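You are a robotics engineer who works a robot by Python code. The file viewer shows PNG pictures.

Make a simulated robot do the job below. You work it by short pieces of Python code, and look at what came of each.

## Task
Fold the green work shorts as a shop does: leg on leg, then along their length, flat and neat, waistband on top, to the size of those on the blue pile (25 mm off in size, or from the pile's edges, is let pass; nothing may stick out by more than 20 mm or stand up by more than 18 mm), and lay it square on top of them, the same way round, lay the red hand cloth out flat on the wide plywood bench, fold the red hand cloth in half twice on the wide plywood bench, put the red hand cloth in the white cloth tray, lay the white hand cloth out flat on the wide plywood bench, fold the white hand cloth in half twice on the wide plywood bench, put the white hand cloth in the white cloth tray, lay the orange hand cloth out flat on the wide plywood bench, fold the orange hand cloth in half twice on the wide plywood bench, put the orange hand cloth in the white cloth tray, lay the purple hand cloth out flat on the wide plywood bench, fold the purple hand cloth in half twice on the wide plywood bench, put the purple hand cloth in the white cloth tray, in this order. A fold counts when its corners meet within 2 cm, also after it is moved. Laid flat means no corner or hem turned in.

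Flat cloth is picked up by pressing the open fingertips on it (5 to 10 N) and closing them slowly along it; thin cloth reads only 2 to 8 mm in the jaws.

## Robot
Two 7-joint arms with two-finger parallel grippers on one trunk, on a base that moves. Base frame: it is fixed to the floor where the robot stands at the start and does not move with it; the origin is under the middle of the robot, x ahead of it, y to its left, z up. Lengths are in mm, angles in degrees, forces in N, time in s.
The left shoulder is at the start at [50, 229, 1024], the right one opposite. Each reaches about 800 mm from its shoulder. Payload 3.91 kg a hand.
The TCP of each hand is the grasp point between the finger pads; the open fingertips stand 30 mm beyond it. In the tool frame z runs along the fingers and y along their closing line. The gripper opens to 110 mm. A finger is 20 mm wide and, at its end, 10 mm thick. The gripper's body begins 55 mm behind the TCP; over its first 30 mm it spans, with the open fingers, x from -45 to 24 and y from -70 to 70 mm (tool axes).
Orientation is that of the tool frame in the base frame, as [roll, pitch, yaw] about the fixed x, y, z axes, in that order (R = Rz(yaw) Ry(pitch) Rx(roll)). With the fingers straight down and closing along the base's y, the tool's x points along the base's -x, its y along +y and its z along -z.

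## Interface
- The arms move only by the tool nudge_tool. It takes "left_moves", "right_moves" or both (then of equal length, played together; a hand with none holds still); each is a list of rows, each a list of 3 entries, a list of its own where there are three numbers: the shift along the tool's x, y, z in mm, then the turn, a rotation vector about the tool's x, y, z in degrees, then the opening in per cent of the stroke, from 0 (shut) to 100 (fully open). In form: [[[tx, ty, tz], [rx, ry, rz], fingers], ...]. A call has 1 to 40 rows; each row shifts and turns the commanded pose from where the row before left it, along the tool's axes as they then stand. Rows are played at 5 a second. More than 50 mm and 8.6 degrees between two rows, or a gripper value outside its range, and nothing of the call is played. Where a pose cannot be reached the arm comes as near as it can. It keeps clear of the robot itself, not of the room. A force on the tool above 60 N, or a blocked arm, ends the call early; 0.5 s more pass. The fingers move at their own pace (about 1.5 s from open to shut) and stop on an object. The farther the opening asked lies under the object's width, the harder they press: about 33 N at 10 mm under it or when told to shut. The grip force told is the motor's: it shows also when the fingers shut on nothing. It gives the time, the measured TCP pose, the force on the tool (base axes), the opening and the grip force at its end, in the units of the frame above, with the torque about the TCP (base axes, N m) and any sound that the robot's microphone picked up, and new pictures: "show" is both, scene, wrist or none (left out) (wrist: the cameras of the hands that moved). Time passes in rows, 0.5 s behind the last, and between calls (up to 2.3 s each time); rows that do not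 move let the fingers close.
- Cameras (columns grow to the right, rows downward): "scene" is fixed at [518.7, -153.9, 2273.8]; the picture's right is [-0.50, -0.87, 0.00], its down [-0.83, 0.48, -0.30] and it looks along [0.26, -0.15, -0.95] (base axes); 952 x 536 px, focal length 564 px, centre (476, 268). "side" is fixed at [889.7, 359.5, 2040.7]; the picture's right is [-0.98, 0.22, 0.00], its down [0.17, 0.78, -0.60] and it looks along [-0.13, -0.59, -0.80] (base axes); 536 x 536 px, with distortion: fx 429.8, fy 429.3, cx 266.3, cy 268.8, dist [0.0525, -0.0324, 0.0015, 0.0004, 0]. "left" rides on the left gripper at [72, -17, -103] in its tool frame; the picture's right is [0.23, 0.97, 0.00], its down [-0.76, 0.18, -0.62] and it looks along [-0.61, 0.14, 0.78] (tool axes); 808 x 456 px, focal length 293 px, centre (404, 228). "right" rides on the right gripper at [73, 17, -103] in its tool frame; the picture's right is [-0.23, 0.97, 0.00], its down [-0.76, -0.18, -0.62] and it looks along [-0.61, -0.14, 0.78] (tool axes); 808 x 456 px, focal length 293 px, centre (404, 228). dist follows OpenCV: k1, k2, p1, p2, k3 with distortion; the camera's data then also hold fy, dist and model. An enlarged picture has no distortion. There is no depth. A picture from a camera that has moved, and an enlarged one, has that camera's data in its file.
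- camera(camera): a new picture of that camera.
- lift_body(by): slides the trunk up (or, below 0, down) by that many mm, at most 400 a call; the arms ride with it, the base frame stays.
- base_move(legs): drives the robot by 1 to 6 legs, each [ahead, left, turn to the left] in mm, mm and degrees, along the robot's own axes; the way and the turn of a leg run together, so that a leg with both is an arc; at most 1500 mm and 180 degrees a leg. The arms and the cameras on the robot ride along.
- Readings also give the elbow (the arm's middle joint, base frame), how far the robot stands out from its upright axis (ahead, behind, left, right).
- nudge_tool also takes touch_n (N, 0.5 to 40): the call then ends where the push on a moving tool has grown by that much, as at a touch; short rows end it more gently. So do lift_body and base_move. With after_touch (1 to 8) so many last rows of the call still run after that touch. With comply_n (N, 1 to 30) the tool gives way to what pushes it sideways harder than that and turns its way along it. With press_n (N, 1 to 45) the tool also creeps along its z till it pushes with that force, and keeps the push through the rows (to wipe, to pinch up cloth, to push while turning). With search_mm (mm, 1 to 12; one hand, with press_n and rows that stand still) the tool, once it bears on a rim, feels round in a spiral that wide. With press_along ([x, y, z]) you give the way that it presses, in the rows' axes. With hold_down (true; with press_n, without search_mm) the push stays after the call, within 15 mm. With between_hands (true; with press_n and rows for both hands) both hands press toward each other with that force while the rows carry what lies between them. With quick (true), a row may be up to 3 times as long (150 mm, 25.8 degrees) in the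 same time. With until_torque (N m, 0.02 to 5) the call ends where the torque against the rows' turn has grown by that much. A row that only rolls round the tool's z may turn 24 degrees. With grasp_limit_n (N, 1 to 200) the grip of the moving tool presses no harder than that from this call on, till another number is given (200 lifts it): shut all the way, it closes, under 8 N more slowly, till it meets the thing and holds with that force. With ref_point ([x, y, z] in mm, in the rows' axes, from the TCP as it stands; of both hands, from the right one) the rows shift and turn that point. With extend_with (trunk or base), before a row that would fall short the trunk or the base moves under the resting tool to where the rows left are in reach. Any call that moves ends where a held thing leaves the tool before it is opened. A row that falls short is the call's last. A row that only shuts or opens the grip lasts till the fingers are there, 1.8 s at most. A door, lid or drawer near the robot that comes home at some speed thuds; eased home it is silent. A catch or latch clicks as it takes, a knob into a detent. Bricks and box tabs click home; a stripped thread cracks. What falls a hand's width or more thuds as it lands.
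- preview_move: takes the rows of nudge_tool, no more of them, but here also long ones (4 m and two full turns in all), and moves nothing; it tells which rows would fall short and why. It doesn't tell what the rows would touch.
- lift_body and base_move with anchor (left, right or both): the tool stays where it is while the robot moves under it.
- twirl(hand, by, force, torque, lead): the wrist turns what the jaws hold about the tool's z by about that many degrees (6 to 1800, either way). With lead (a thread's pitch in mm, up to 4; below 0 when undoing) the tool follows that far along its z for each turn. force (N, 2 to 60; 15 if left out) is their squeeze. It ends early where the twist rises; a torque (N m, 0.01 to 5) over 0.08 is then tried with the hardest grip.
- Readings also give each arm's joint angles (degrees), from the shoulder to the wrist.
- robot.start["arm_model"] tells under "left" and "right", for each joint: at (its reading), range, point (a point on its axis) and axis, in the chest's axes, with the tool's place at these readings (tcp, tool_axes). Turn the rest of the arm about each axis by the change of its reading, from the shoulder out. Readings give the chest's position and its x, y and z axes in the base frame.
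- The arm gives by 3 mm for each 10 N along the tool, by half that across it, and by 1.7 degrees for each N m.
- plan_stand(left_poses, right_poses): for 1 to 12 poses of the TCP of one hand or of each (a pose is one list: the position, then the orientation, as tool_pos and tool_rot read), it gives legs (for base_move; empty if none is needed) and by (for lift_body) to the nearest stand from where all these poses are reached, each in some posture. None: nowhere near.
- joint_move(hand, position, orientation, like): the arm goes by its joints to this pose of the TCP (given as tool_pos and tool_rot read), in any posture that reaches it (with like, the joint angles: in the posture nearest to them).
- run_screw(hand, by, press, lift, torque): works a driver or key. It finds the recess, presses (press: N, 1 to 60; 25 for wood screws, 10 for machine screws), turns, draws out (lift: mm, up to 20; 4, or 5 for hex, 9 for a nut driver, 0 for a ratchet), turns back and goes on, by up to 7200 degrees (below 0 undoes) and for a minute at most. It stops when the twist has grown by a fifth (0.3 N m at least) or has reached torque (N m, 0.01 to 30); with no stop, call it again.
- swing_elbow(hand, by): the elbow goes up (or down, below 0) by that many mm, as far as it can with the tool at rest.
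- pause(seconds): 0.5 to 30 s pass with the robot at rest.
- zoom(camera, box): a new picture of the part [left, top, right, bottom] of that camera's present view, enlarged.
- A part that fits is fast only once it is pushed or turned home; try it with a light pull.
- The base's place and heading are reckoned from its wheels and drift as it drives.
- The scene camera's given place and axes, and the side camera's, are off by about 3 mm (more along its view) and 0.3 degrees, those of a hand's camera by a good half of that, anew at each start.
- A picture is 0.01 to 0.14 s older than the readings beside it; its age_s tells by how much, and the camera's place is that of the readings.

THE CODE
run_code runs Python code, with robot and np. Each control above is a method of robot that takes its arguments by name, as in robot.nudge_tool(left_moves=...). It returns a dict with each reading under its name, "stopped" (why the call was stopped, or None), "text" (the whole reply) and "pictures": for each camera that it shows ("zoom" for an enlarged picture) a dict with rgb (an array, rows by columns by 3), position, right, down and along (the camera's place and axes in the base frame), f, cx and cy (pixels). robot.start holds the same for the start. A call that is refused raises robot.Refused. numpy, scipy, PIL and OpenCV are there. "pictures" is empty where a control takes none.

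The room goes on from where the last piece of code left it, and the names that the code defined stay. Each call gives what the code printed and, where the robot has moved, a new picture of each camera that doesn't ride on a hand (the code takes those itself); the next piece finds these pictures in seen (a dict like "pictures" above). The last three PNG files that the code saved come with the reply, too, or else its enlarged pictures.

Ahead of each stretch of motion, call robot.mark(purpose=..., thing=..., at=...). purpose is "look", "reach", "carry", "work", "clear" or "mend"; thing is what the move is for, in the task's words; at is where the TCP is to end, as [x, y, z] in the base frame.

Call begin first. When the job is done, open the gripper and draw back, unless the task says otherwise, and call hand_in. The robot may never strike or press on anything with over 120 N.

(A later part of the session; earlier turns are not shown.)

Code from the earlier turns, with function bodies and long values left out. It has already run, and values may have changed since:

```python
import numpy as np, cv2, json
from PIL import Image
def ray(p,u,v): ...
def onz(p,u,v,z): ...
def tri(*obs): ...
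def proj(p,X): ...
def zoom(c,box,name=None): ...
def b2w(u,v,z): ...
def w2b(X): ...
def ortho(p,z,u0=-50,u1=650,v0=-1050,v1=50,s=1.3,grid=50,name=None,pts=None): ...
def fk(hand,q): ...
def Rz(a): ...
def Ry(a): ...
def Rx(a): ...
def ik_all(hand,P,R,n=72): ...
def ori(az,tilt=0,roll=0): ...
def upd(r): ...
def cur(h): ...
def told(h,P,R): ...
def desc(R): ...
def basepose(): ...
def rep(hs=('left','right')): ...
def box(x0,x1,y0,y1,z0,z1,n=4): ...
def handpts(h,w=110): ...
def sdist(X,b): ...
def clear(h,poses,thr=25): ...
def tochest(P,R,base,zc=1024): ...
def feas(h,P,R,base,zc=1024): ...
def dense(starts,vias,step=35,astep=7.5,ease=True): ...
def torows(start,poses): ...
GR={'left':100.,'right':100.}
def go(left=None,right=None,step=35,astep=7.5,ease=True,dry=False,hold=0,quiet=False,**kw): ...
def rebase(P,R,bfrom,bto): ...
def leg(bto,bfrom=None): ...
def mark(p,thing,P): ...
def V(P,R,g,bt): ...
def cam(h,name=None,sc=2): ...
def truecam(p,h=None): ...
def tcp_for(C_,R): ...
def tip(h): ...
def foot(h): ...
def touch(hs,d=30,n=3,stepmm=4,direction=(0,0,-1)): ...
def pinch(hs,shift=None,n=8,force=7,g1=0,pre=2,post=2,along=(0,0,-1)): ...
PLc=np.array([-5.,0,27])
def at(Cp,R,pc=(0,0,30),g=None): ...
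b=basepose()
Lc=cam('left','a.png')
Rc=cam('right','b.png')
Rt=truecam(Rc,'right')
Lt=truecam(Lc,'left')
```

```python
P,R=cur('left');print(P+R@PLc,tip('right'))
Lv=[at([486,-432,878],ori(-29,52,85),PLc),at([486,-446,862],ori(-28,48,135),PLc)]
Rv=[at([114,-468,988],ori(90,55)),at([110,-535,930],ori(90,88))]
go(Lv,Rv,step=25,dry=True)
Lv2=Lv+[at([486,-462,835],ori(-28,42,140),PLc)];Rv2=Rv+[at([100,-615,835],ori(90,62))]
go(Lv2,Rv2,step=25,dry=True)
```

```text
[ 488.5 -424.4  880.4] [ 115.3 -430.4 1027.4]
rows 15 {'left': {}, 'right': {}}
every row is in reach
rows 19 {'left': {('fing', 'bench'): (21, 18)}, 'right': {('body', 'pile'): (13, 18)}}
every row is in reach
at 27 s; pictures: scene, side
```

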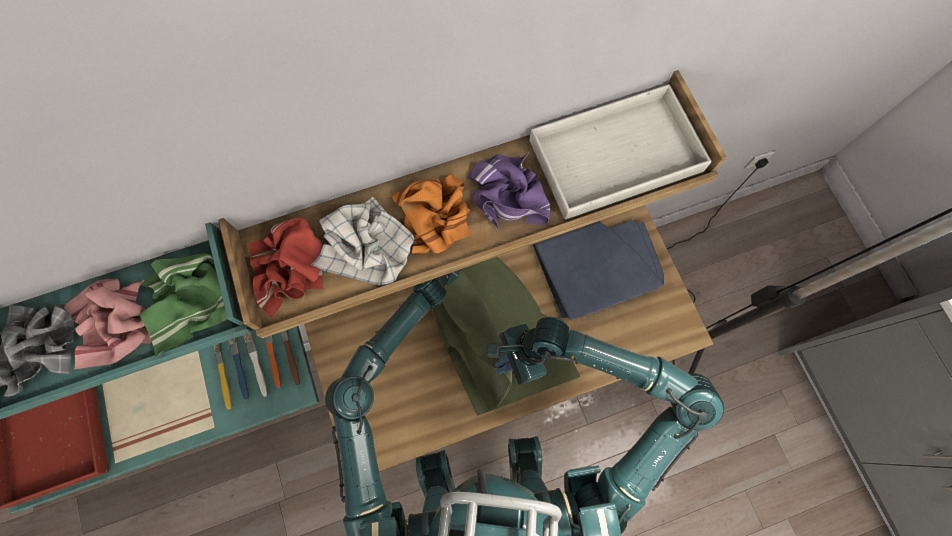

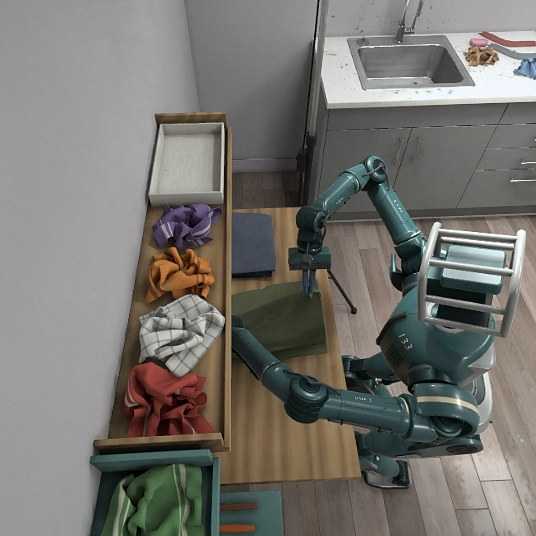

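```python
go(Lv,Rv,step=25)
Lc=cam('left','a.png');Rc=cam('right','b.png')
Z1=zoom('side',[215,250,365,400],'c.png')
```

```text
{"left joints allow a turn about the tool's z of": [80.0, -260.0], "right joints allow a turn about the tool's z of": [290.0, -70.0]}
t 30.9 stopped None base [-238.6 -285.   -10.9] chest z 1022.3
  left [ 463.5 -439.5  877.3] [-27.8  47.9 135.1] w 4.7 gf 30.8 F [-2.8 -0.8 -1.7] q [ 101.   -0. -121.   48.  -94.   35.  -90.] elb [ 153. -141. 1071.]
  right [ 110.4 -565.6  931. ] [89.9 88.   0.1] w 4.3 gf 30.2 F [ 1.4  1.2 -0.6] q [  87.   73. -102.  100.   -1.   72. -104.] elb [-175. -822. 1013.]
at 31 s; pictures: scene, side, a.png, b.png, c.png
```

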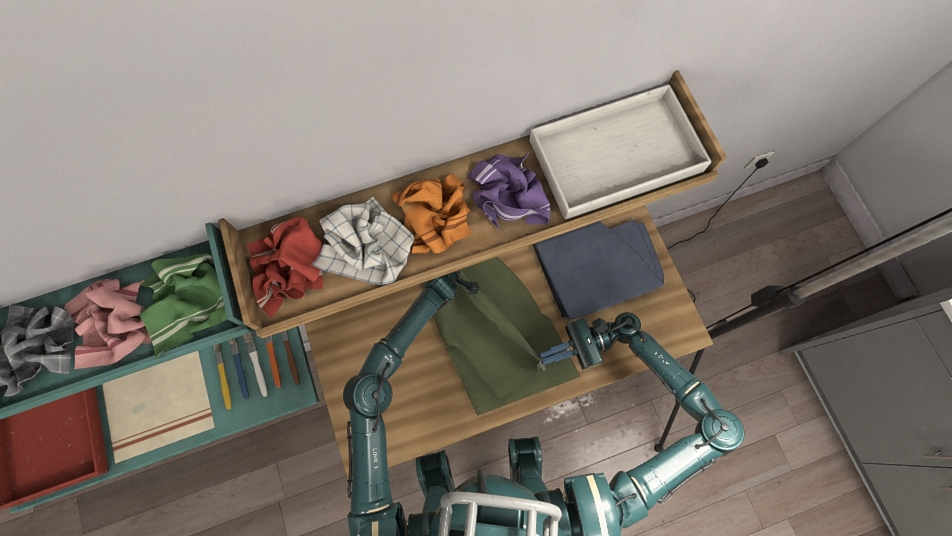

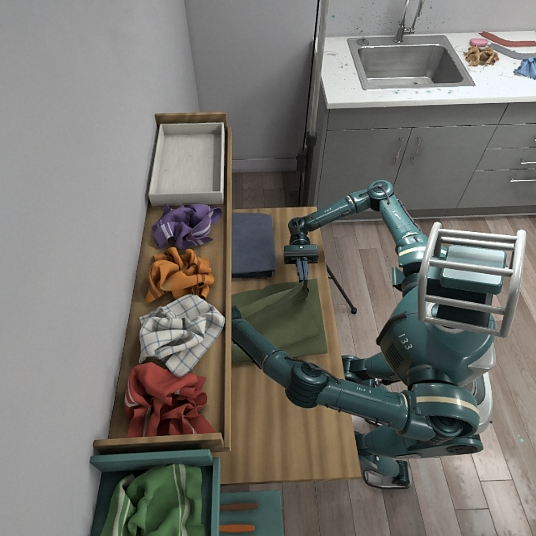

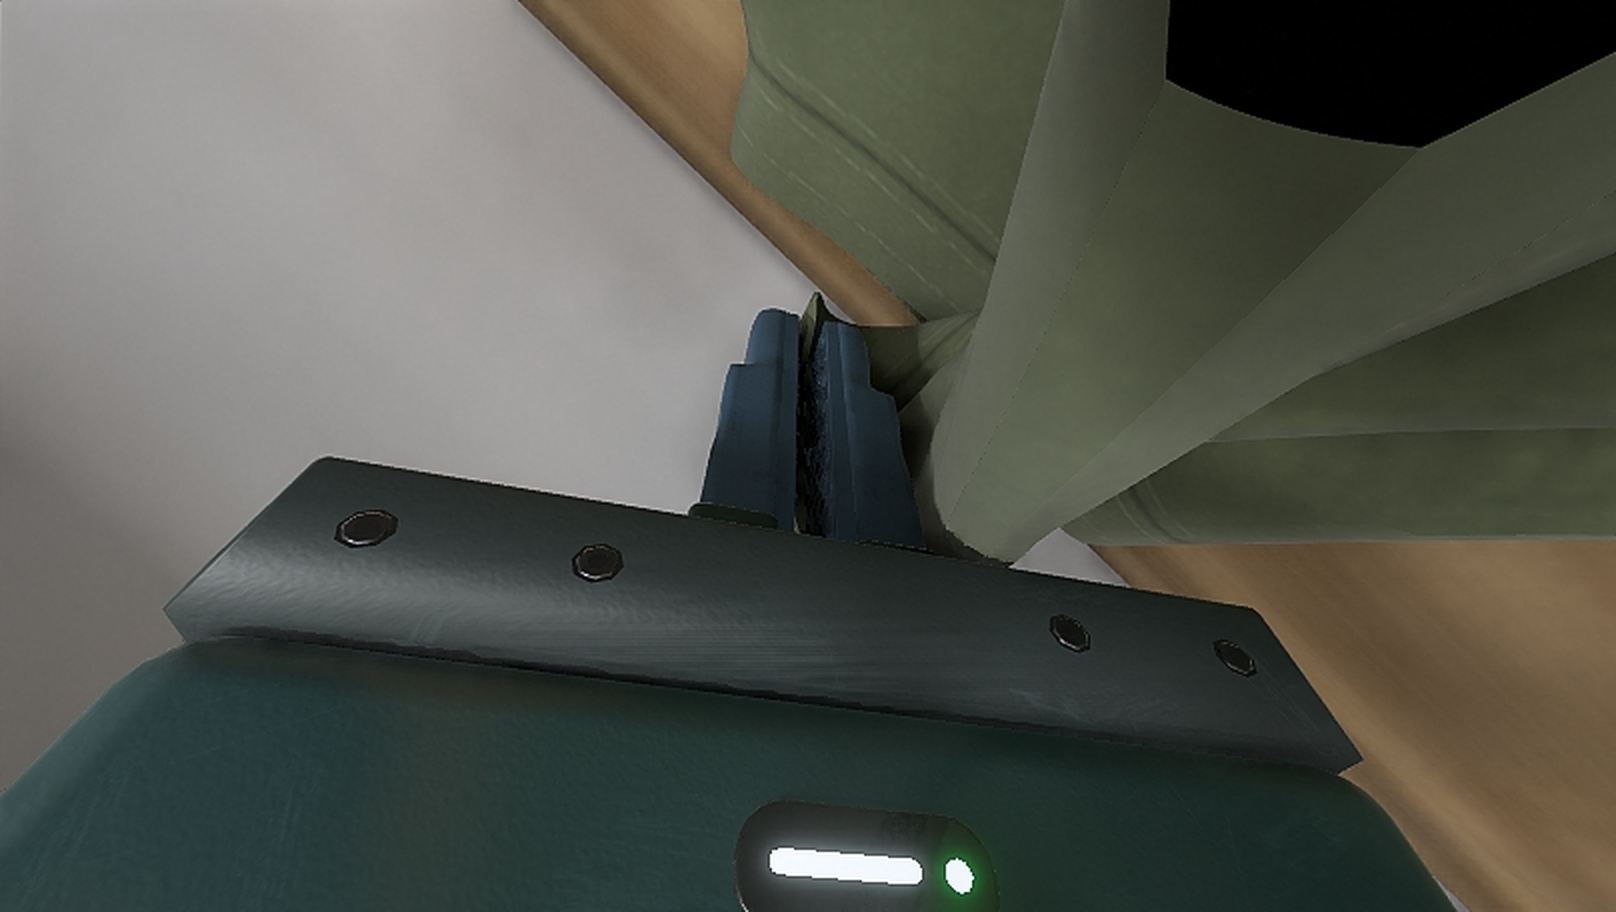

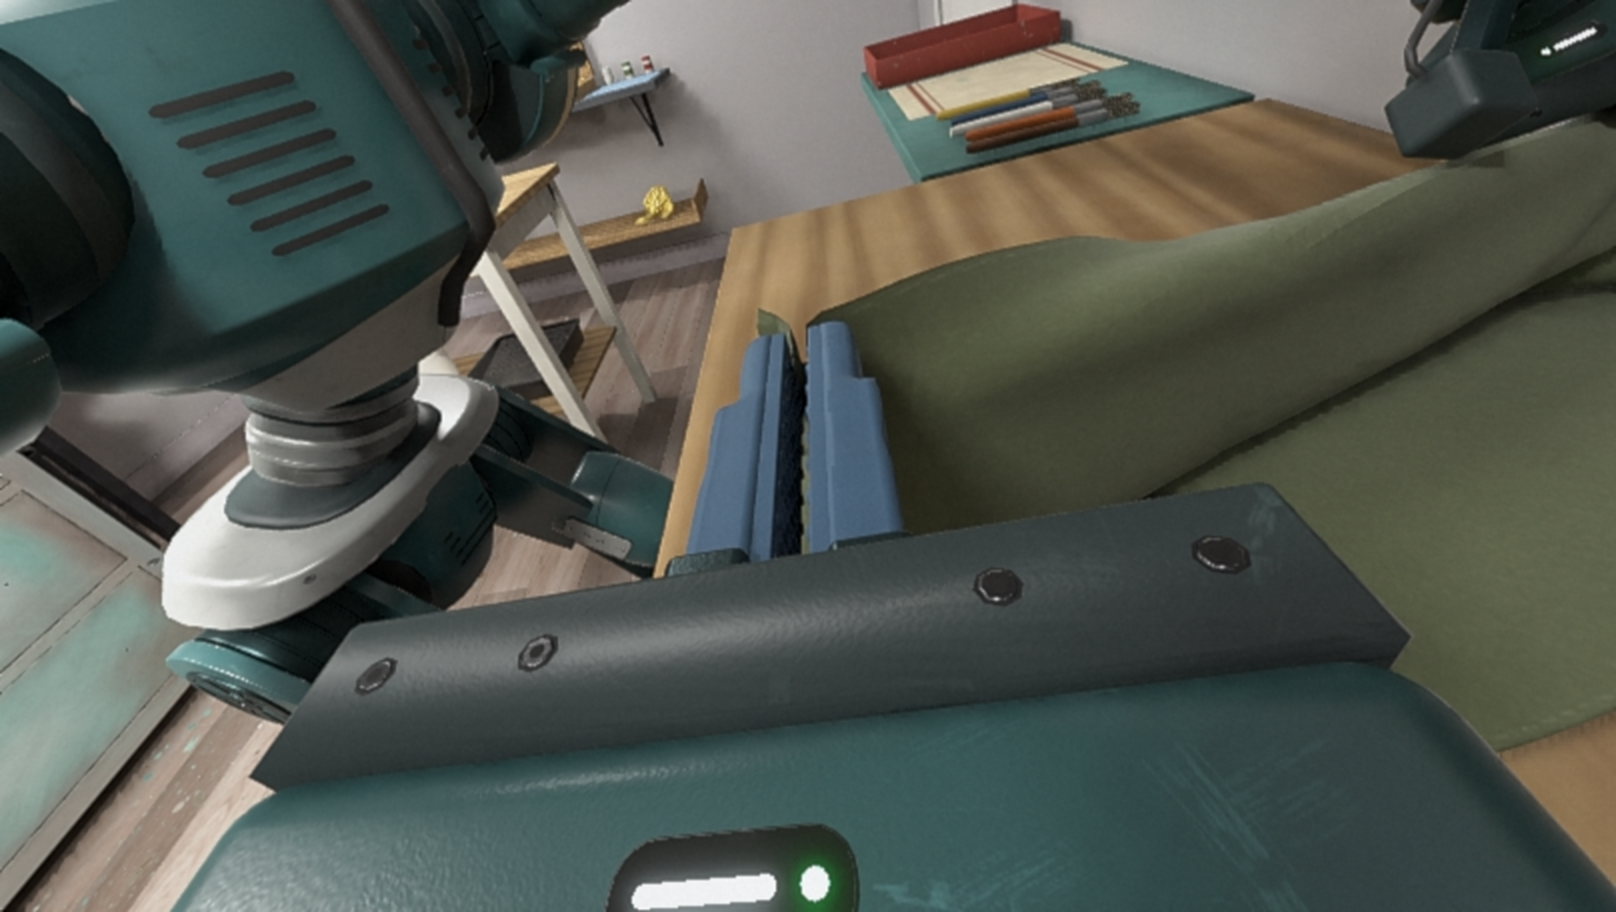

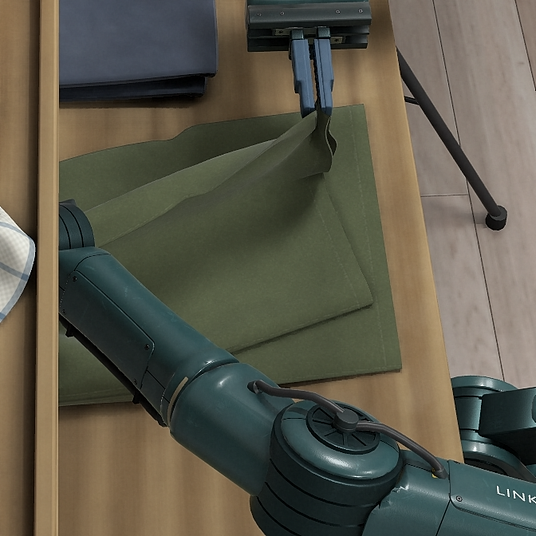

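```python
Lv=[at([484,-464,834],ori(-28,46,105),PLc)]
Rv=[at([112,-590,872],ori(90,72))]
go(Lv,Rv,step=22,dry=True)
go(Lv,Rv,step=22)
Lc=cam('left','a.png');Rc=cam('right','b.png')
Z1=zoom('scene',[400,250,640,425],'c.png')
```

```text
rows 6 {'left': {('fing', 'bench'): (22, 5)}, 'right': {('body', 'pile'): (15, 5)}}
every row is in reach
{"left joints allow a turn about the tool's z of": [100.0, -240.0], "right joints allow a turn about the tool's z of": [280.0, -70.0]}
t 32.5 stopped None base [-238.6 -285.   -10.9] chest z 1022.3
  left [ 464.5 -458.6  851.6] [-28.4  46.3 105. ] w 4.7 gf 30.5 F [-2.5 -0.7 -1.7] q [  96.   -5. -118.   39.  -91.   36.  -66.] elb [ 147. -168. 1042.]
  right [ 112.1 -619.   880.7] [89.9 72.  -0.2] w 4.3 gf 30.2 F [1.7 1.1 0. ] q [  89.   74. -103.   93.  -17.   77. -102.] elb [-180. -823. 1015.]
at 32 s; pictures: scene, side, a.png, b.png, c.png
```

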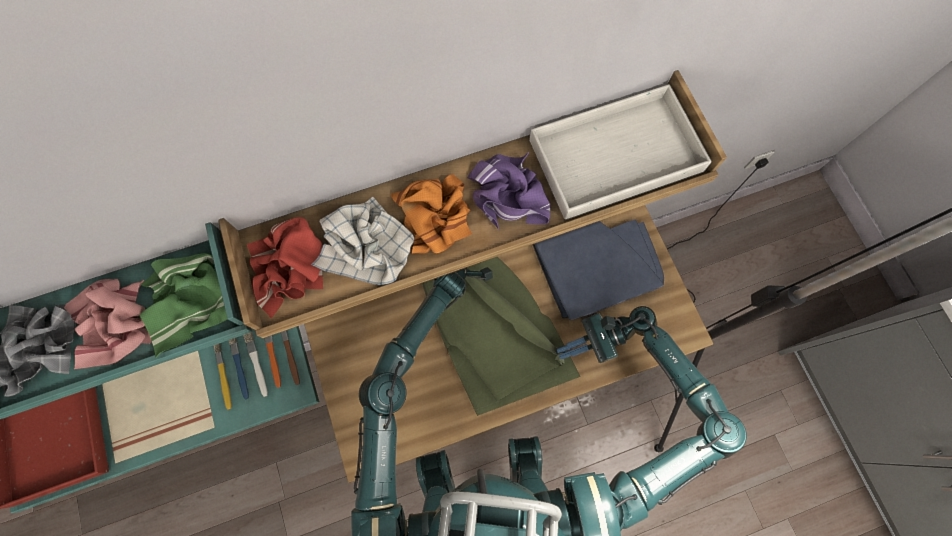

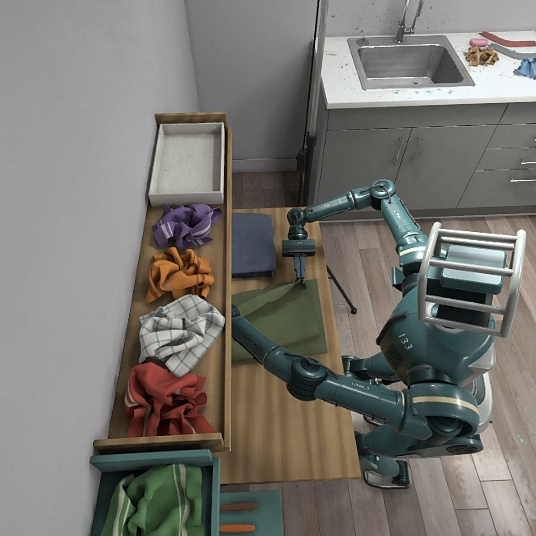

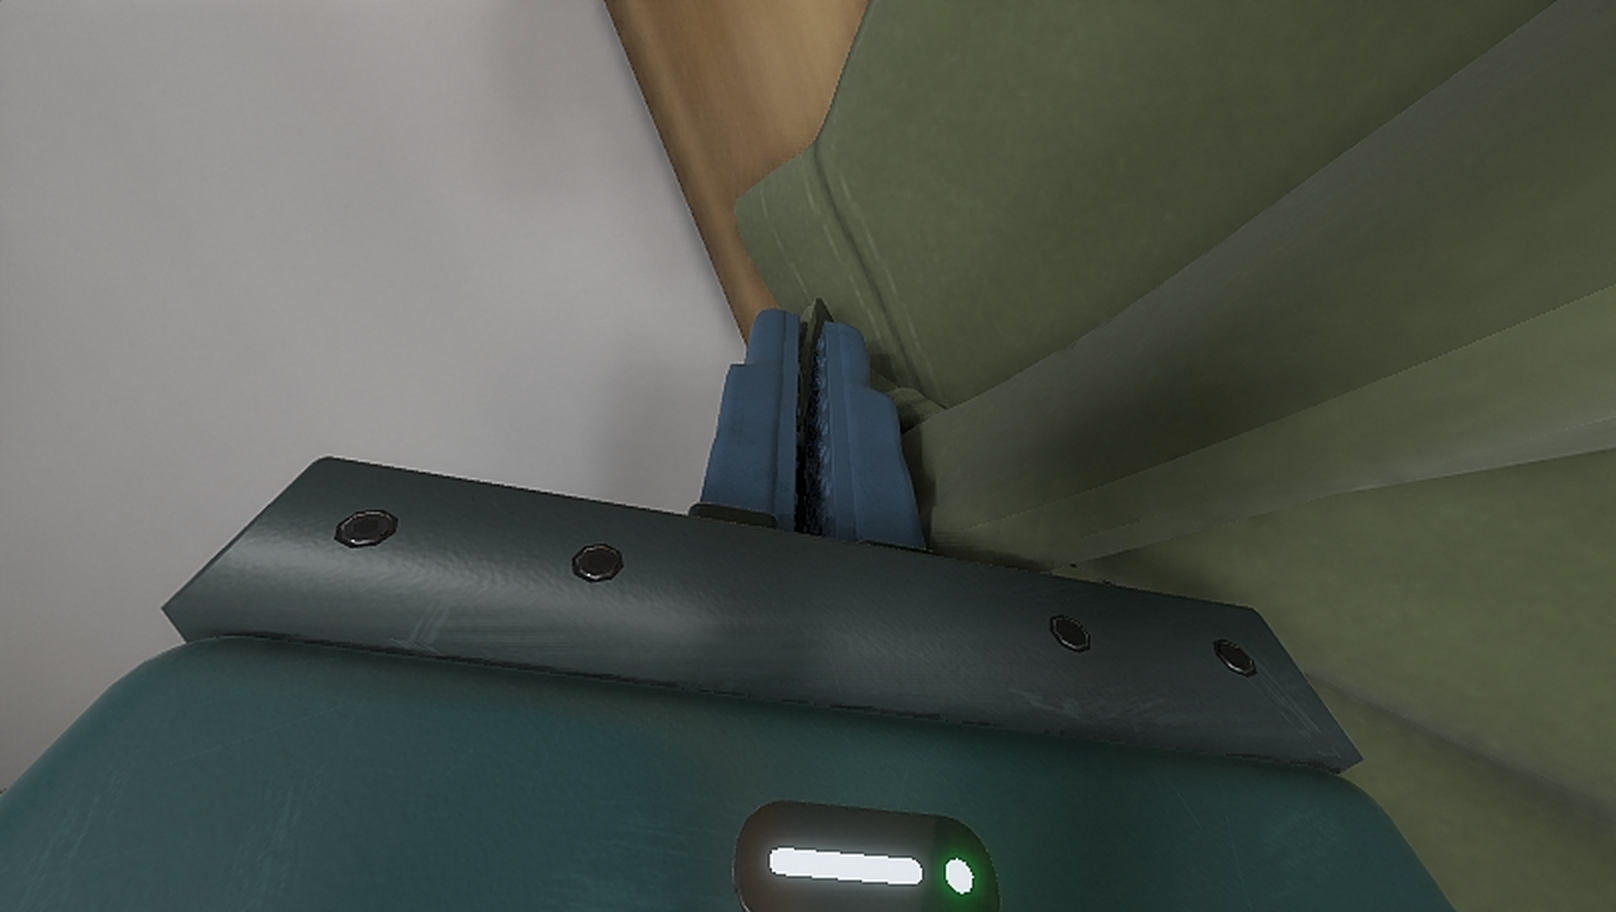

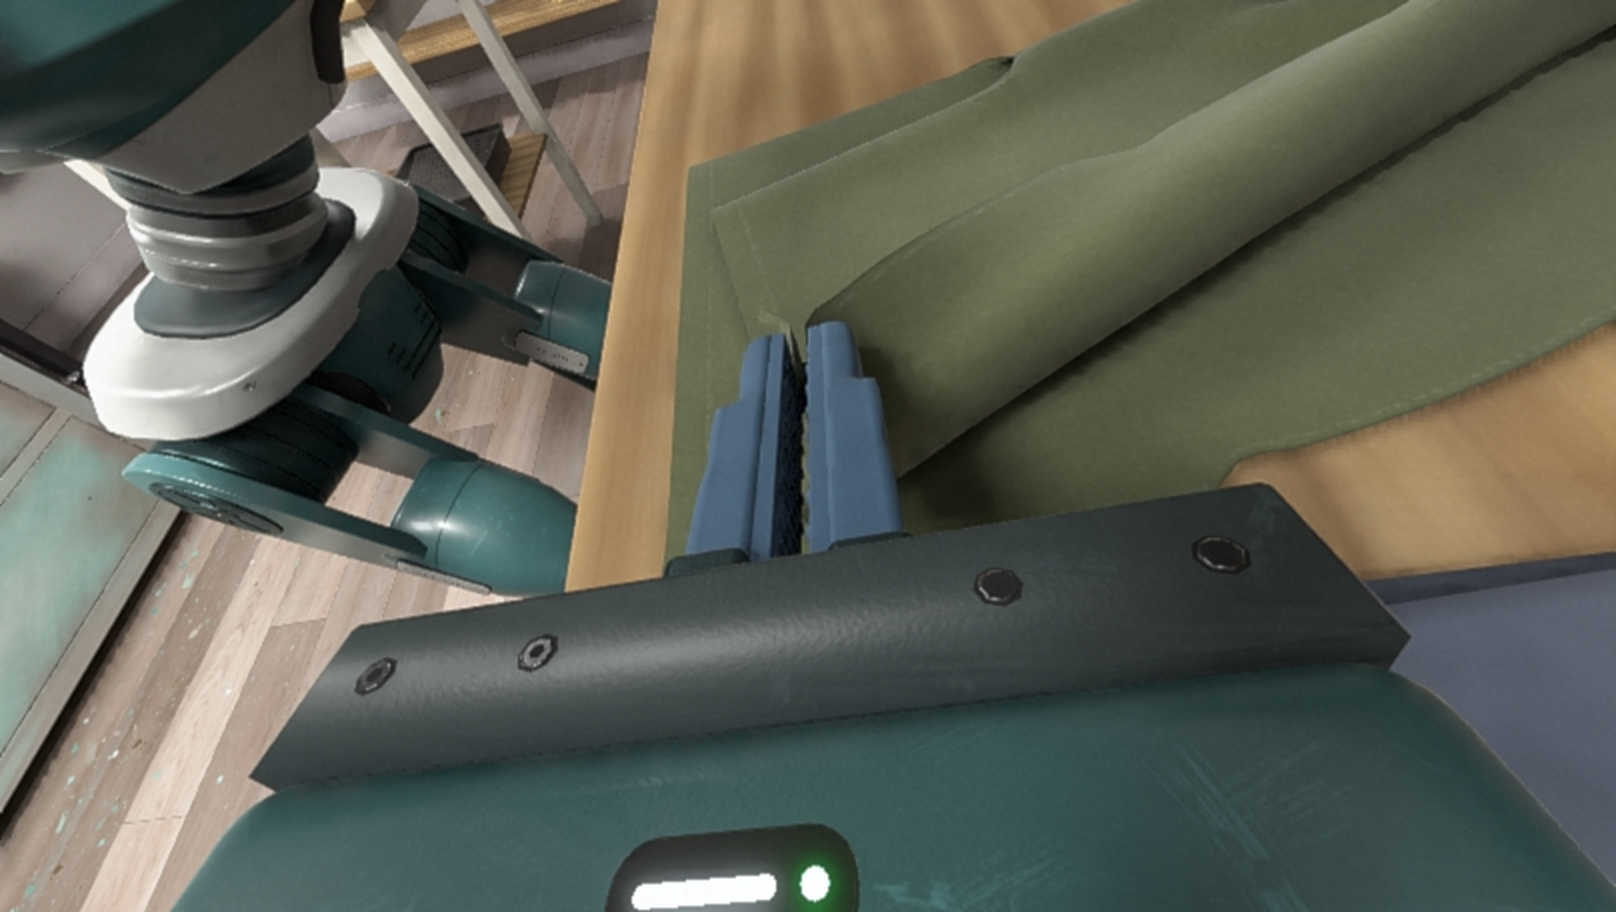

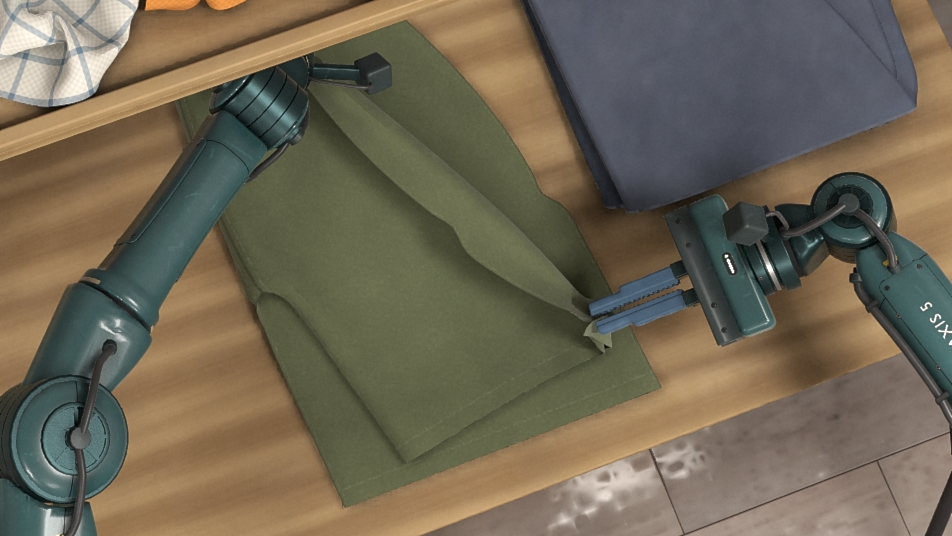

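```python
P,R=cur('left')
mark('clear','green work shorts',[330,-370,930])
upd(robot.nudge_tool(left_moves=[[[0,0,0],[0,0,0],14],[[0,0,0],[0,0,0],28],[[0,0,-3],[0,0,0],30]]));GR['left']=30
P,R=cur('left')
Lv=[(P-R[:,2]*40+[0,0,8],R,30),(np.array([345,-385,945.]),ori(-28,46,50),45)]
go(Lv,None,step=25)
Lc=cam('left','a.png');Rc=cam('right','b.png')
Z1=zoom('scene',[400,250,640,425],'c.png')
```

```text
{"left joints allow a turn about the tool's z of": [200.0, -160.0]}
t 41.6 stopped None base [-238.6 -285.   -10.9] chest z 1022.4
  left [ 344.5 -385.3  944.6] [-27.8  46.1  50. ] w 50.0 gf 0.0 F [-0.8 -0.2 -1.2] q [ 120.   17. -120.   93. -107.   45.   22.] elb [ 129.  -43. 1167.]
at 42 s; pictures: scene, side, a.png, b.png, c.png
```

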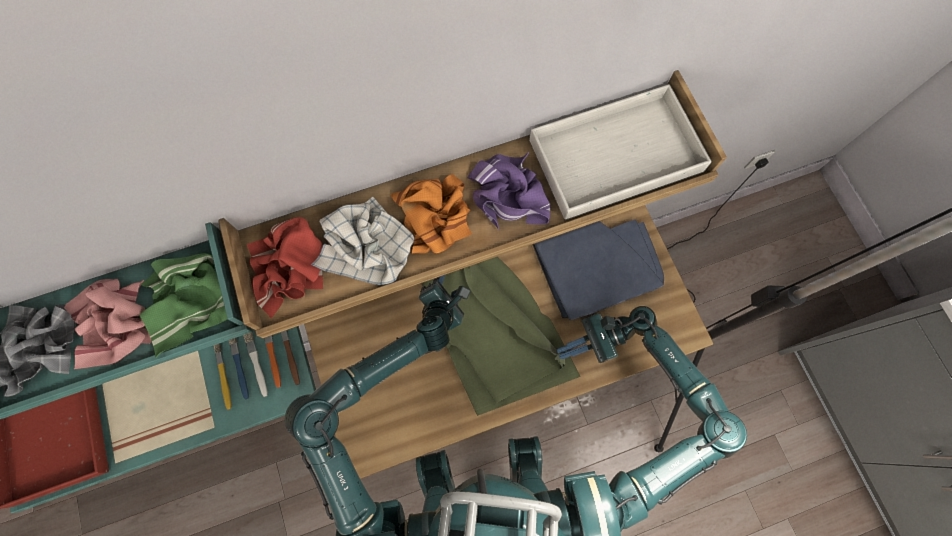

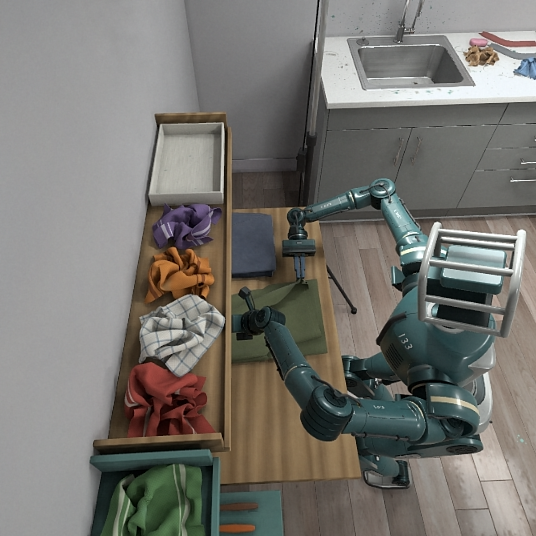

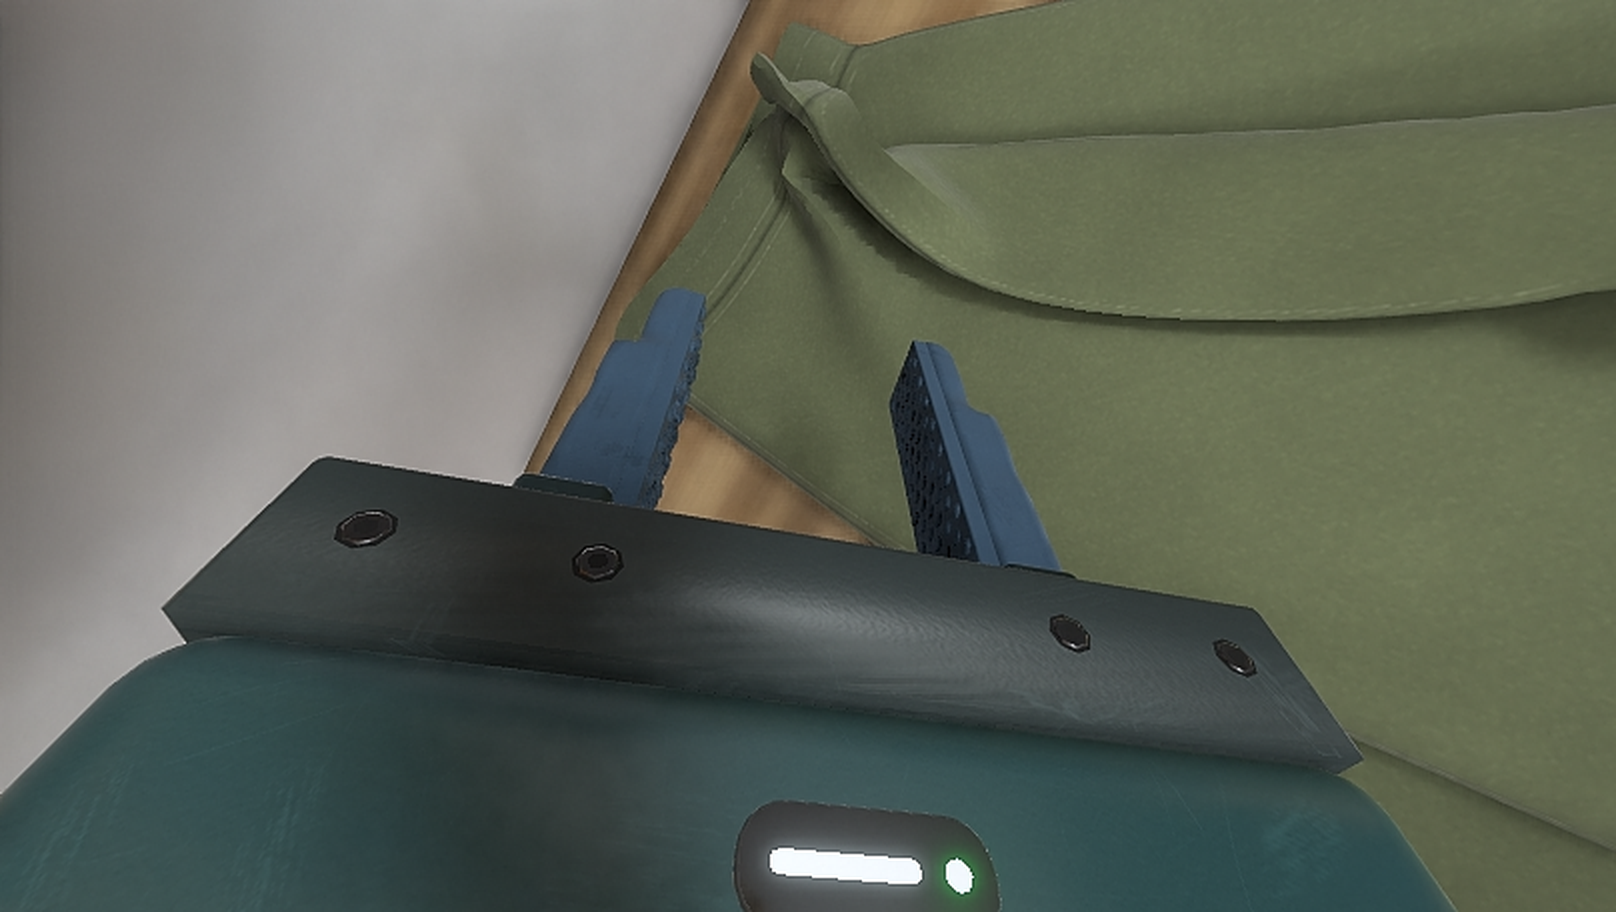

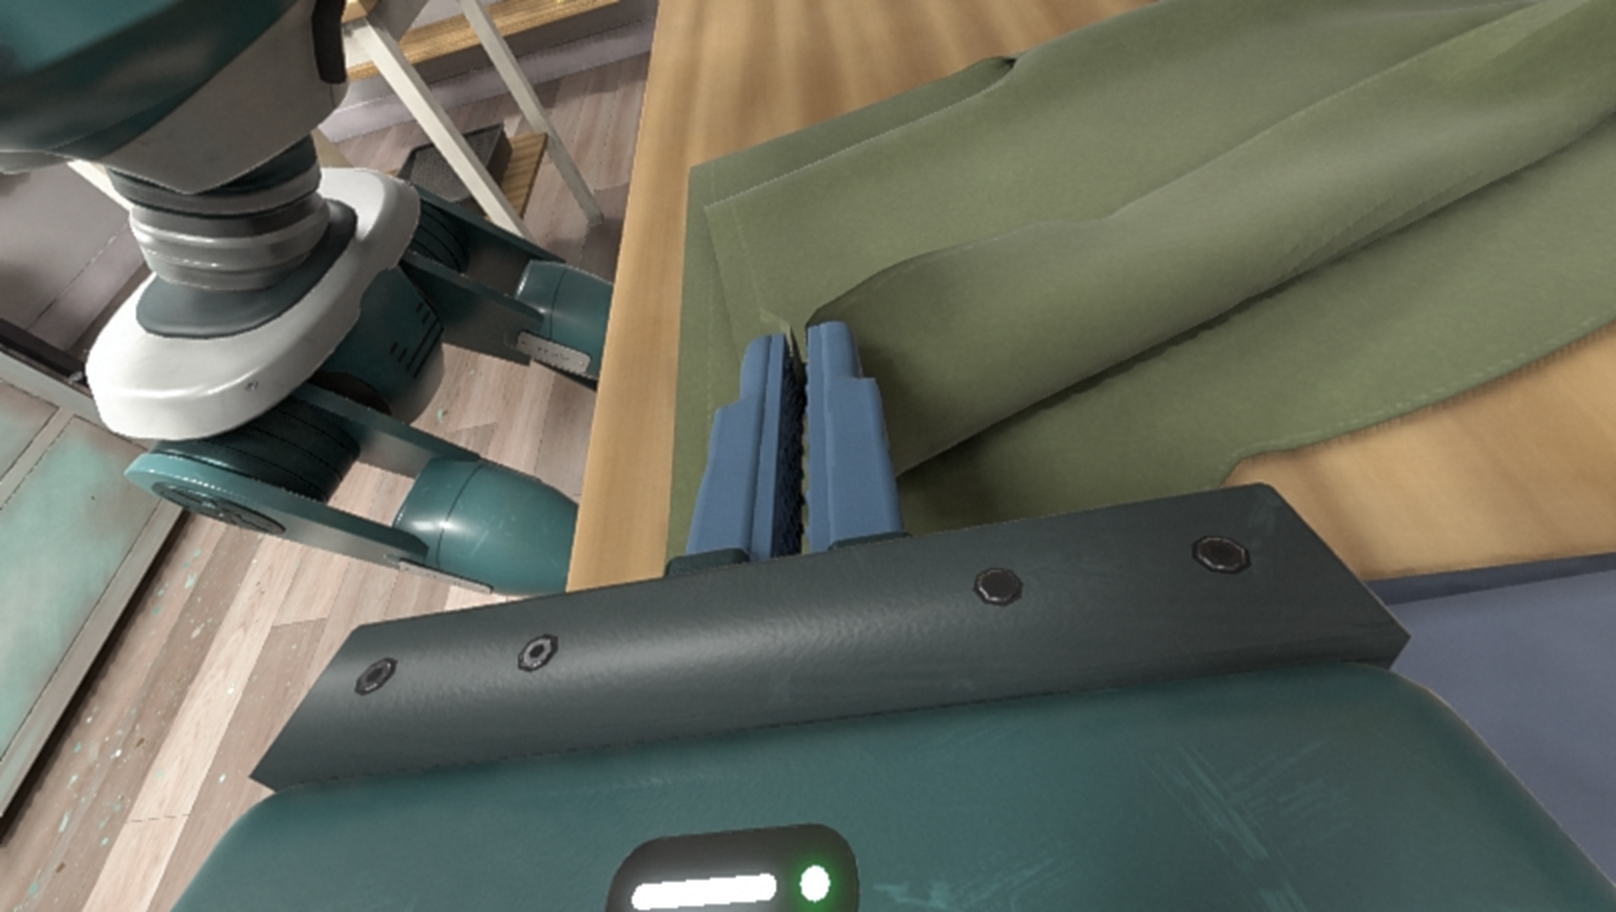

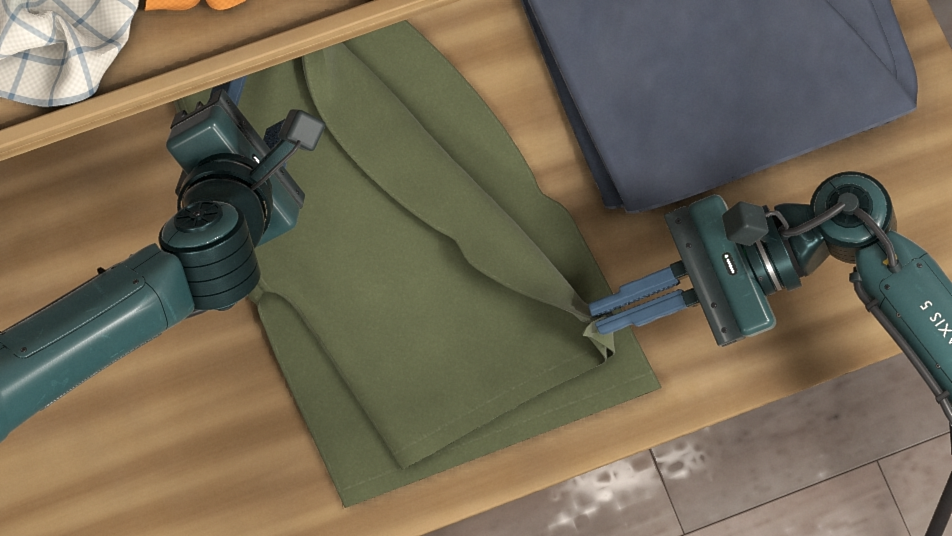

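```python
Z2=zoom('left',[300,0,560,170],'a.png')
Lt=truecam(Lc,'left')
ortho(Lt,812,u0=150,u1=570,v0=-680,v1=-260,s=2,grid=20,name='b.png')
ortho(Z1,812,u0=0,u1=450,v0=-700,v1=-260,s=2,grid=20,name='c.png');
```

```text
at 42 s; pictures: a.png, b.png, c.png
```

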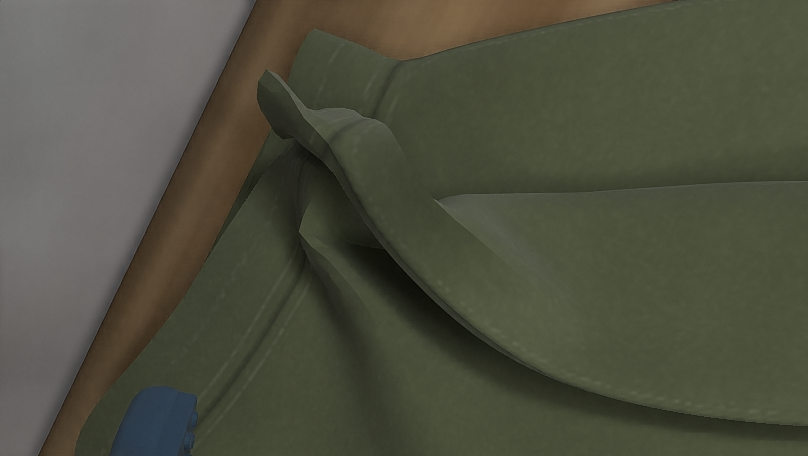

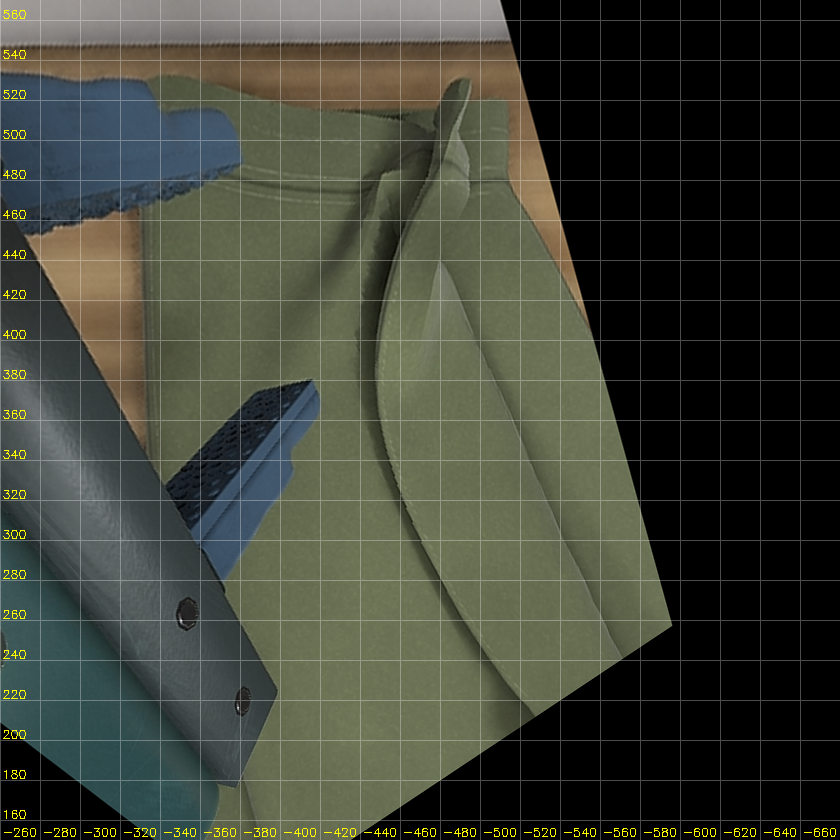

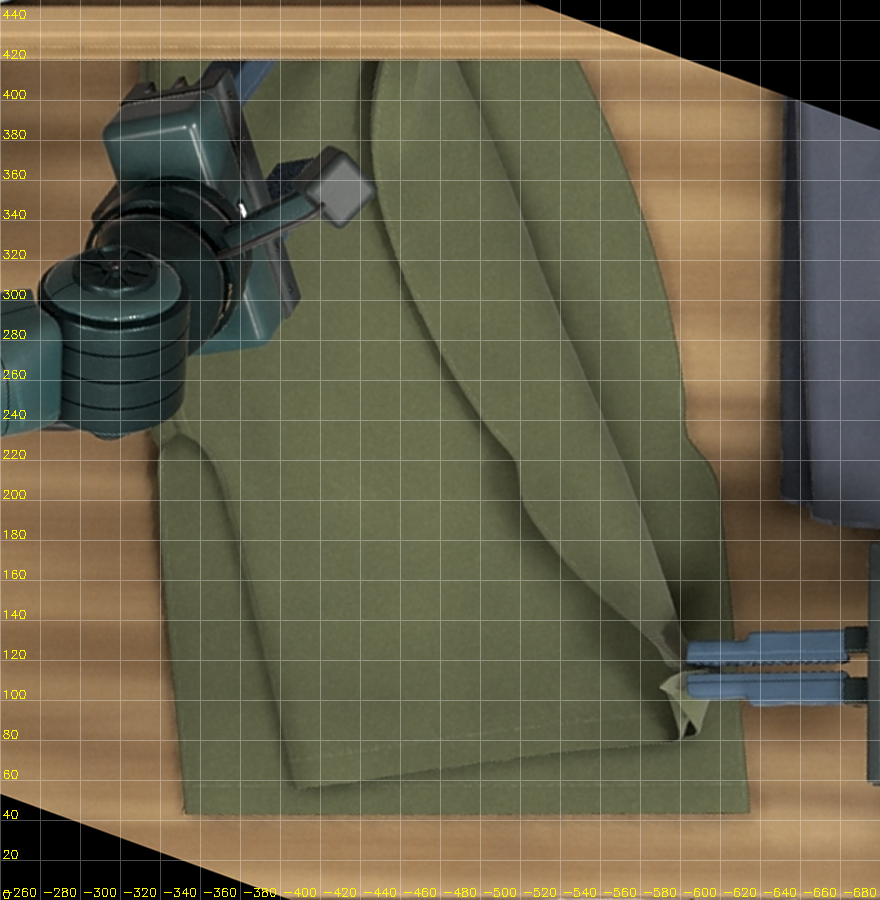

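```python
Rt=truecam(Rc,'right')
Zr=zoom('right',[400,0,808,230]);Zrt=truecam(Zr,'right')
Zs=zoom('side',[220,270,330,380])
edge=[(470,-468),(450,-458),(420,-450),(390,-448),(360,-450),(330,-457),(300,-467),(270,-482),(240,-500)]
ims=[]
for p in(Zrt,Zs):
    im=p['rgb'].copy()
    for (u,v) in edge:
        X=b2w(u,v,812);px=proj(Lt,X)
        for z_,col in((810,(255,0,0)),(820,(255,255,0)),(830,(0,255,255)),(840,(255,0,255))):
            q=proj(p,onz(Lt,*px,z_));cv2.circle(im,tuple(int(round(x)) for x in q),2,col,-1)
    ims.append(im)
Image.fromarray(ims[0]).resize((1616,912)).save('a.png');Image.fromarray(ims[1]).resize((1072,1072)).save('b.png')
```

```text
at 42 s; pictures: a.png, b.png
```

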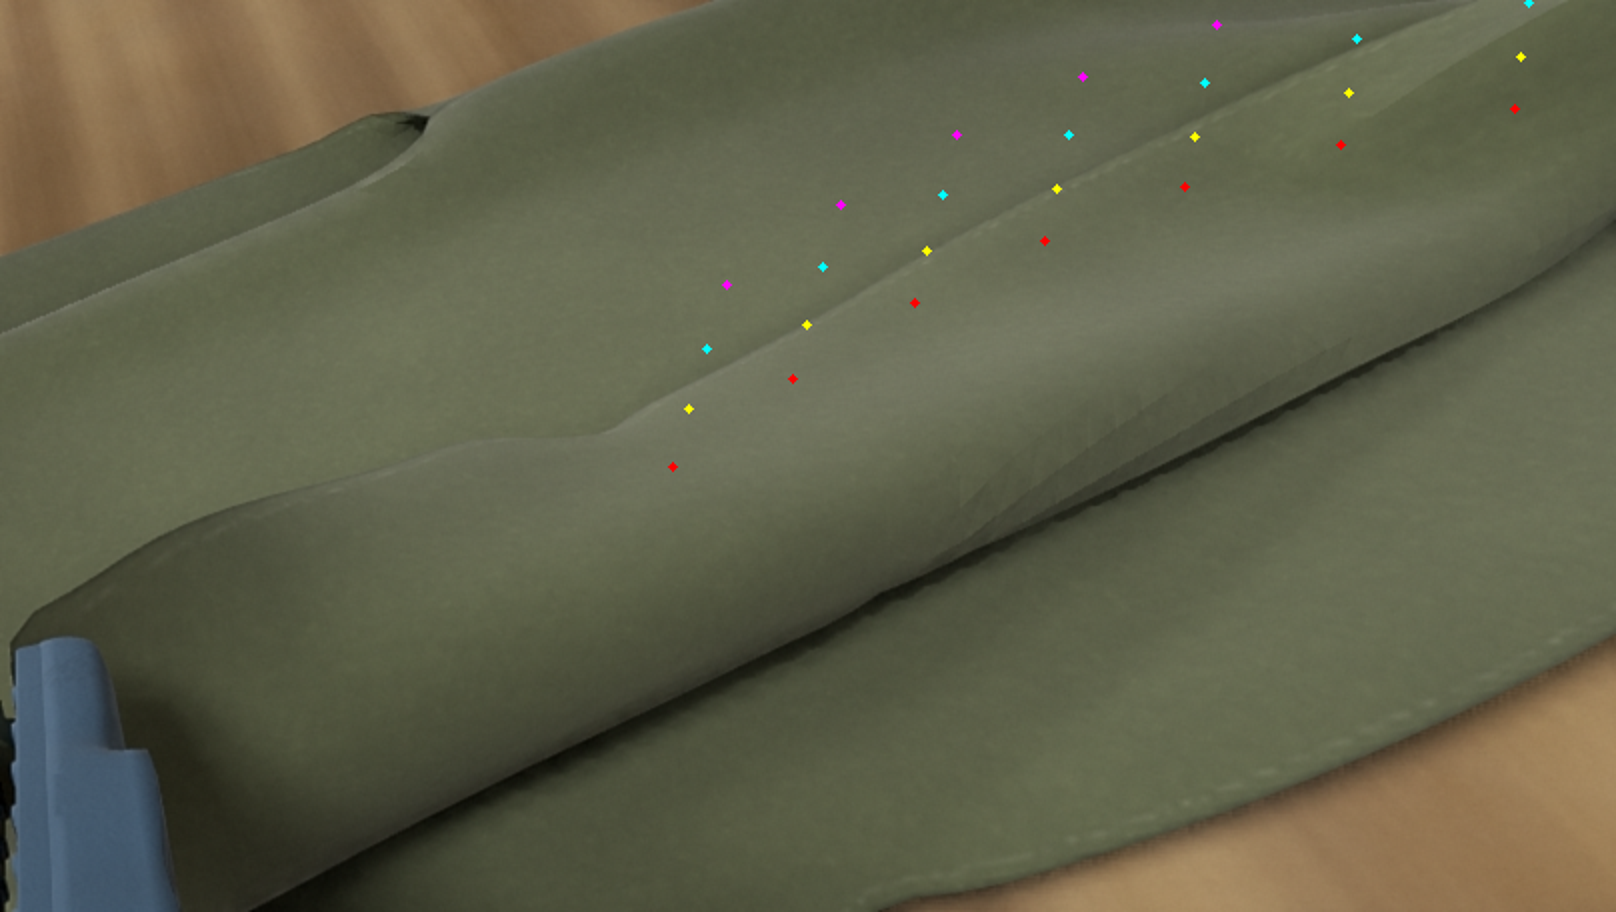

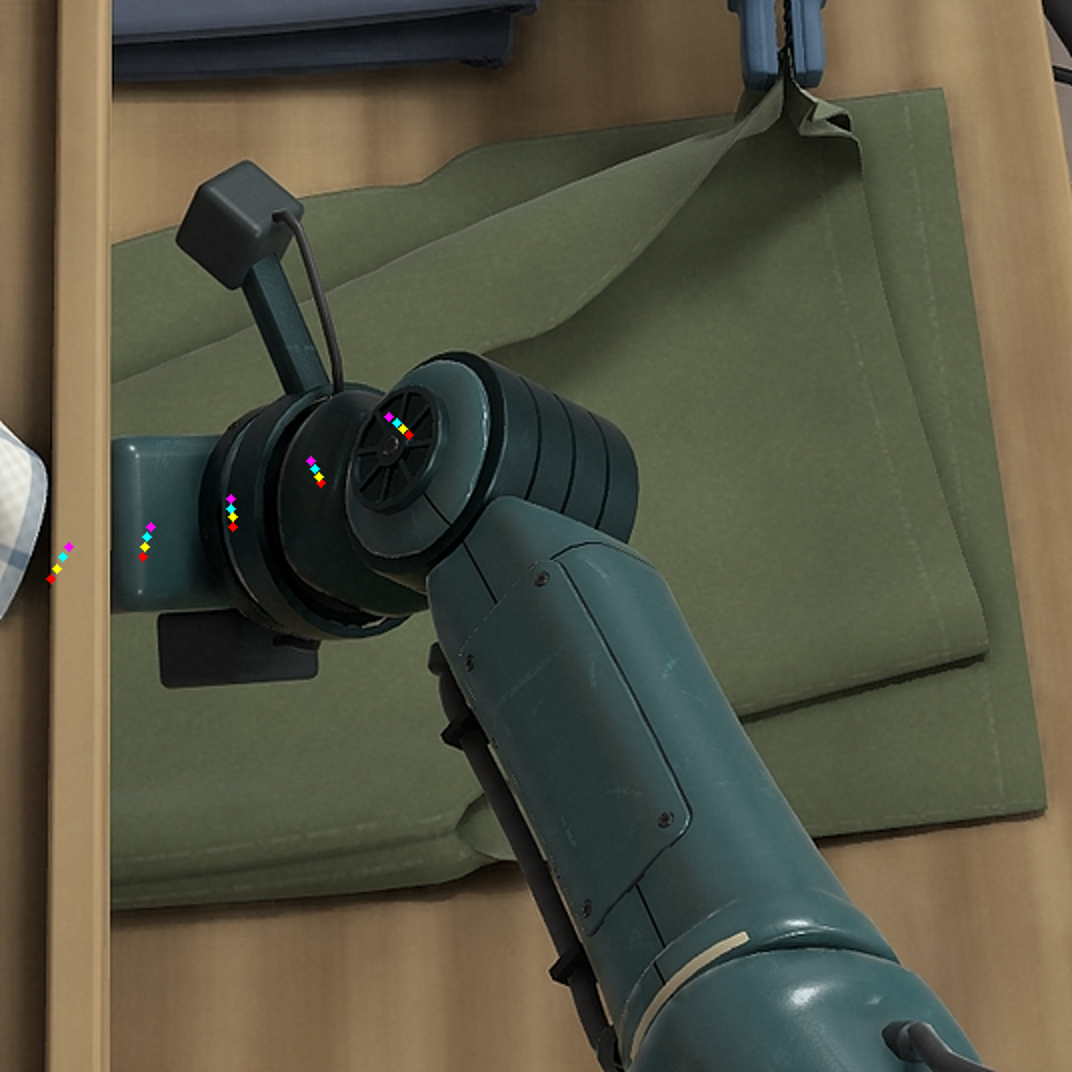

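```python
Rp=ori(-58,52);LO=(-10,0,30)
Lv=[at([428,-405,850],ori(-50,50,10),LO,0),at([422,-430,817],Rp,LO,0),at([408,-470,816],Rp,LO,0),at([375,-517,828],Rp,LO,0),at([325,-566,832],Rp,LO,0),at([280,-612,834],Rp,LO,0),at([275,-615,880],Rp,LO,0)]
go(Lv,None,step=[30,15,15,18,20,20,25],dry=True)
mark('mend','green work shorts',Lv[-2][0])
go(Lv,None,step=[30,15,15,18,20,20,25])
Lc=cam('left','a.png');Rc=cam('right','b.png')
Z1=zoom('scene',[400,250,640,425],'c.png')
```

```text
rows 23 {'left': {('fing', 'bench'): (16, 8)}}
every row is in reach
{"left joints allow a turn about the tool's z of": [220.0, -160.0]}
t 46.6 stopped None base [-238.6 -285.   -10.9] chest z 1022.0
  left [ 264.9 -599.6  906.7] [-57.8  52.1   0.2] w 0.0 gf 25.3 F [-1.1 -0.1 -1.7] q [ 106.   -8. -112.   71. -106.   30.   52.] elb [ 134. -178. 1101.]
at 47 s; pictures: scene, side, a.png, b.png, c.png
```

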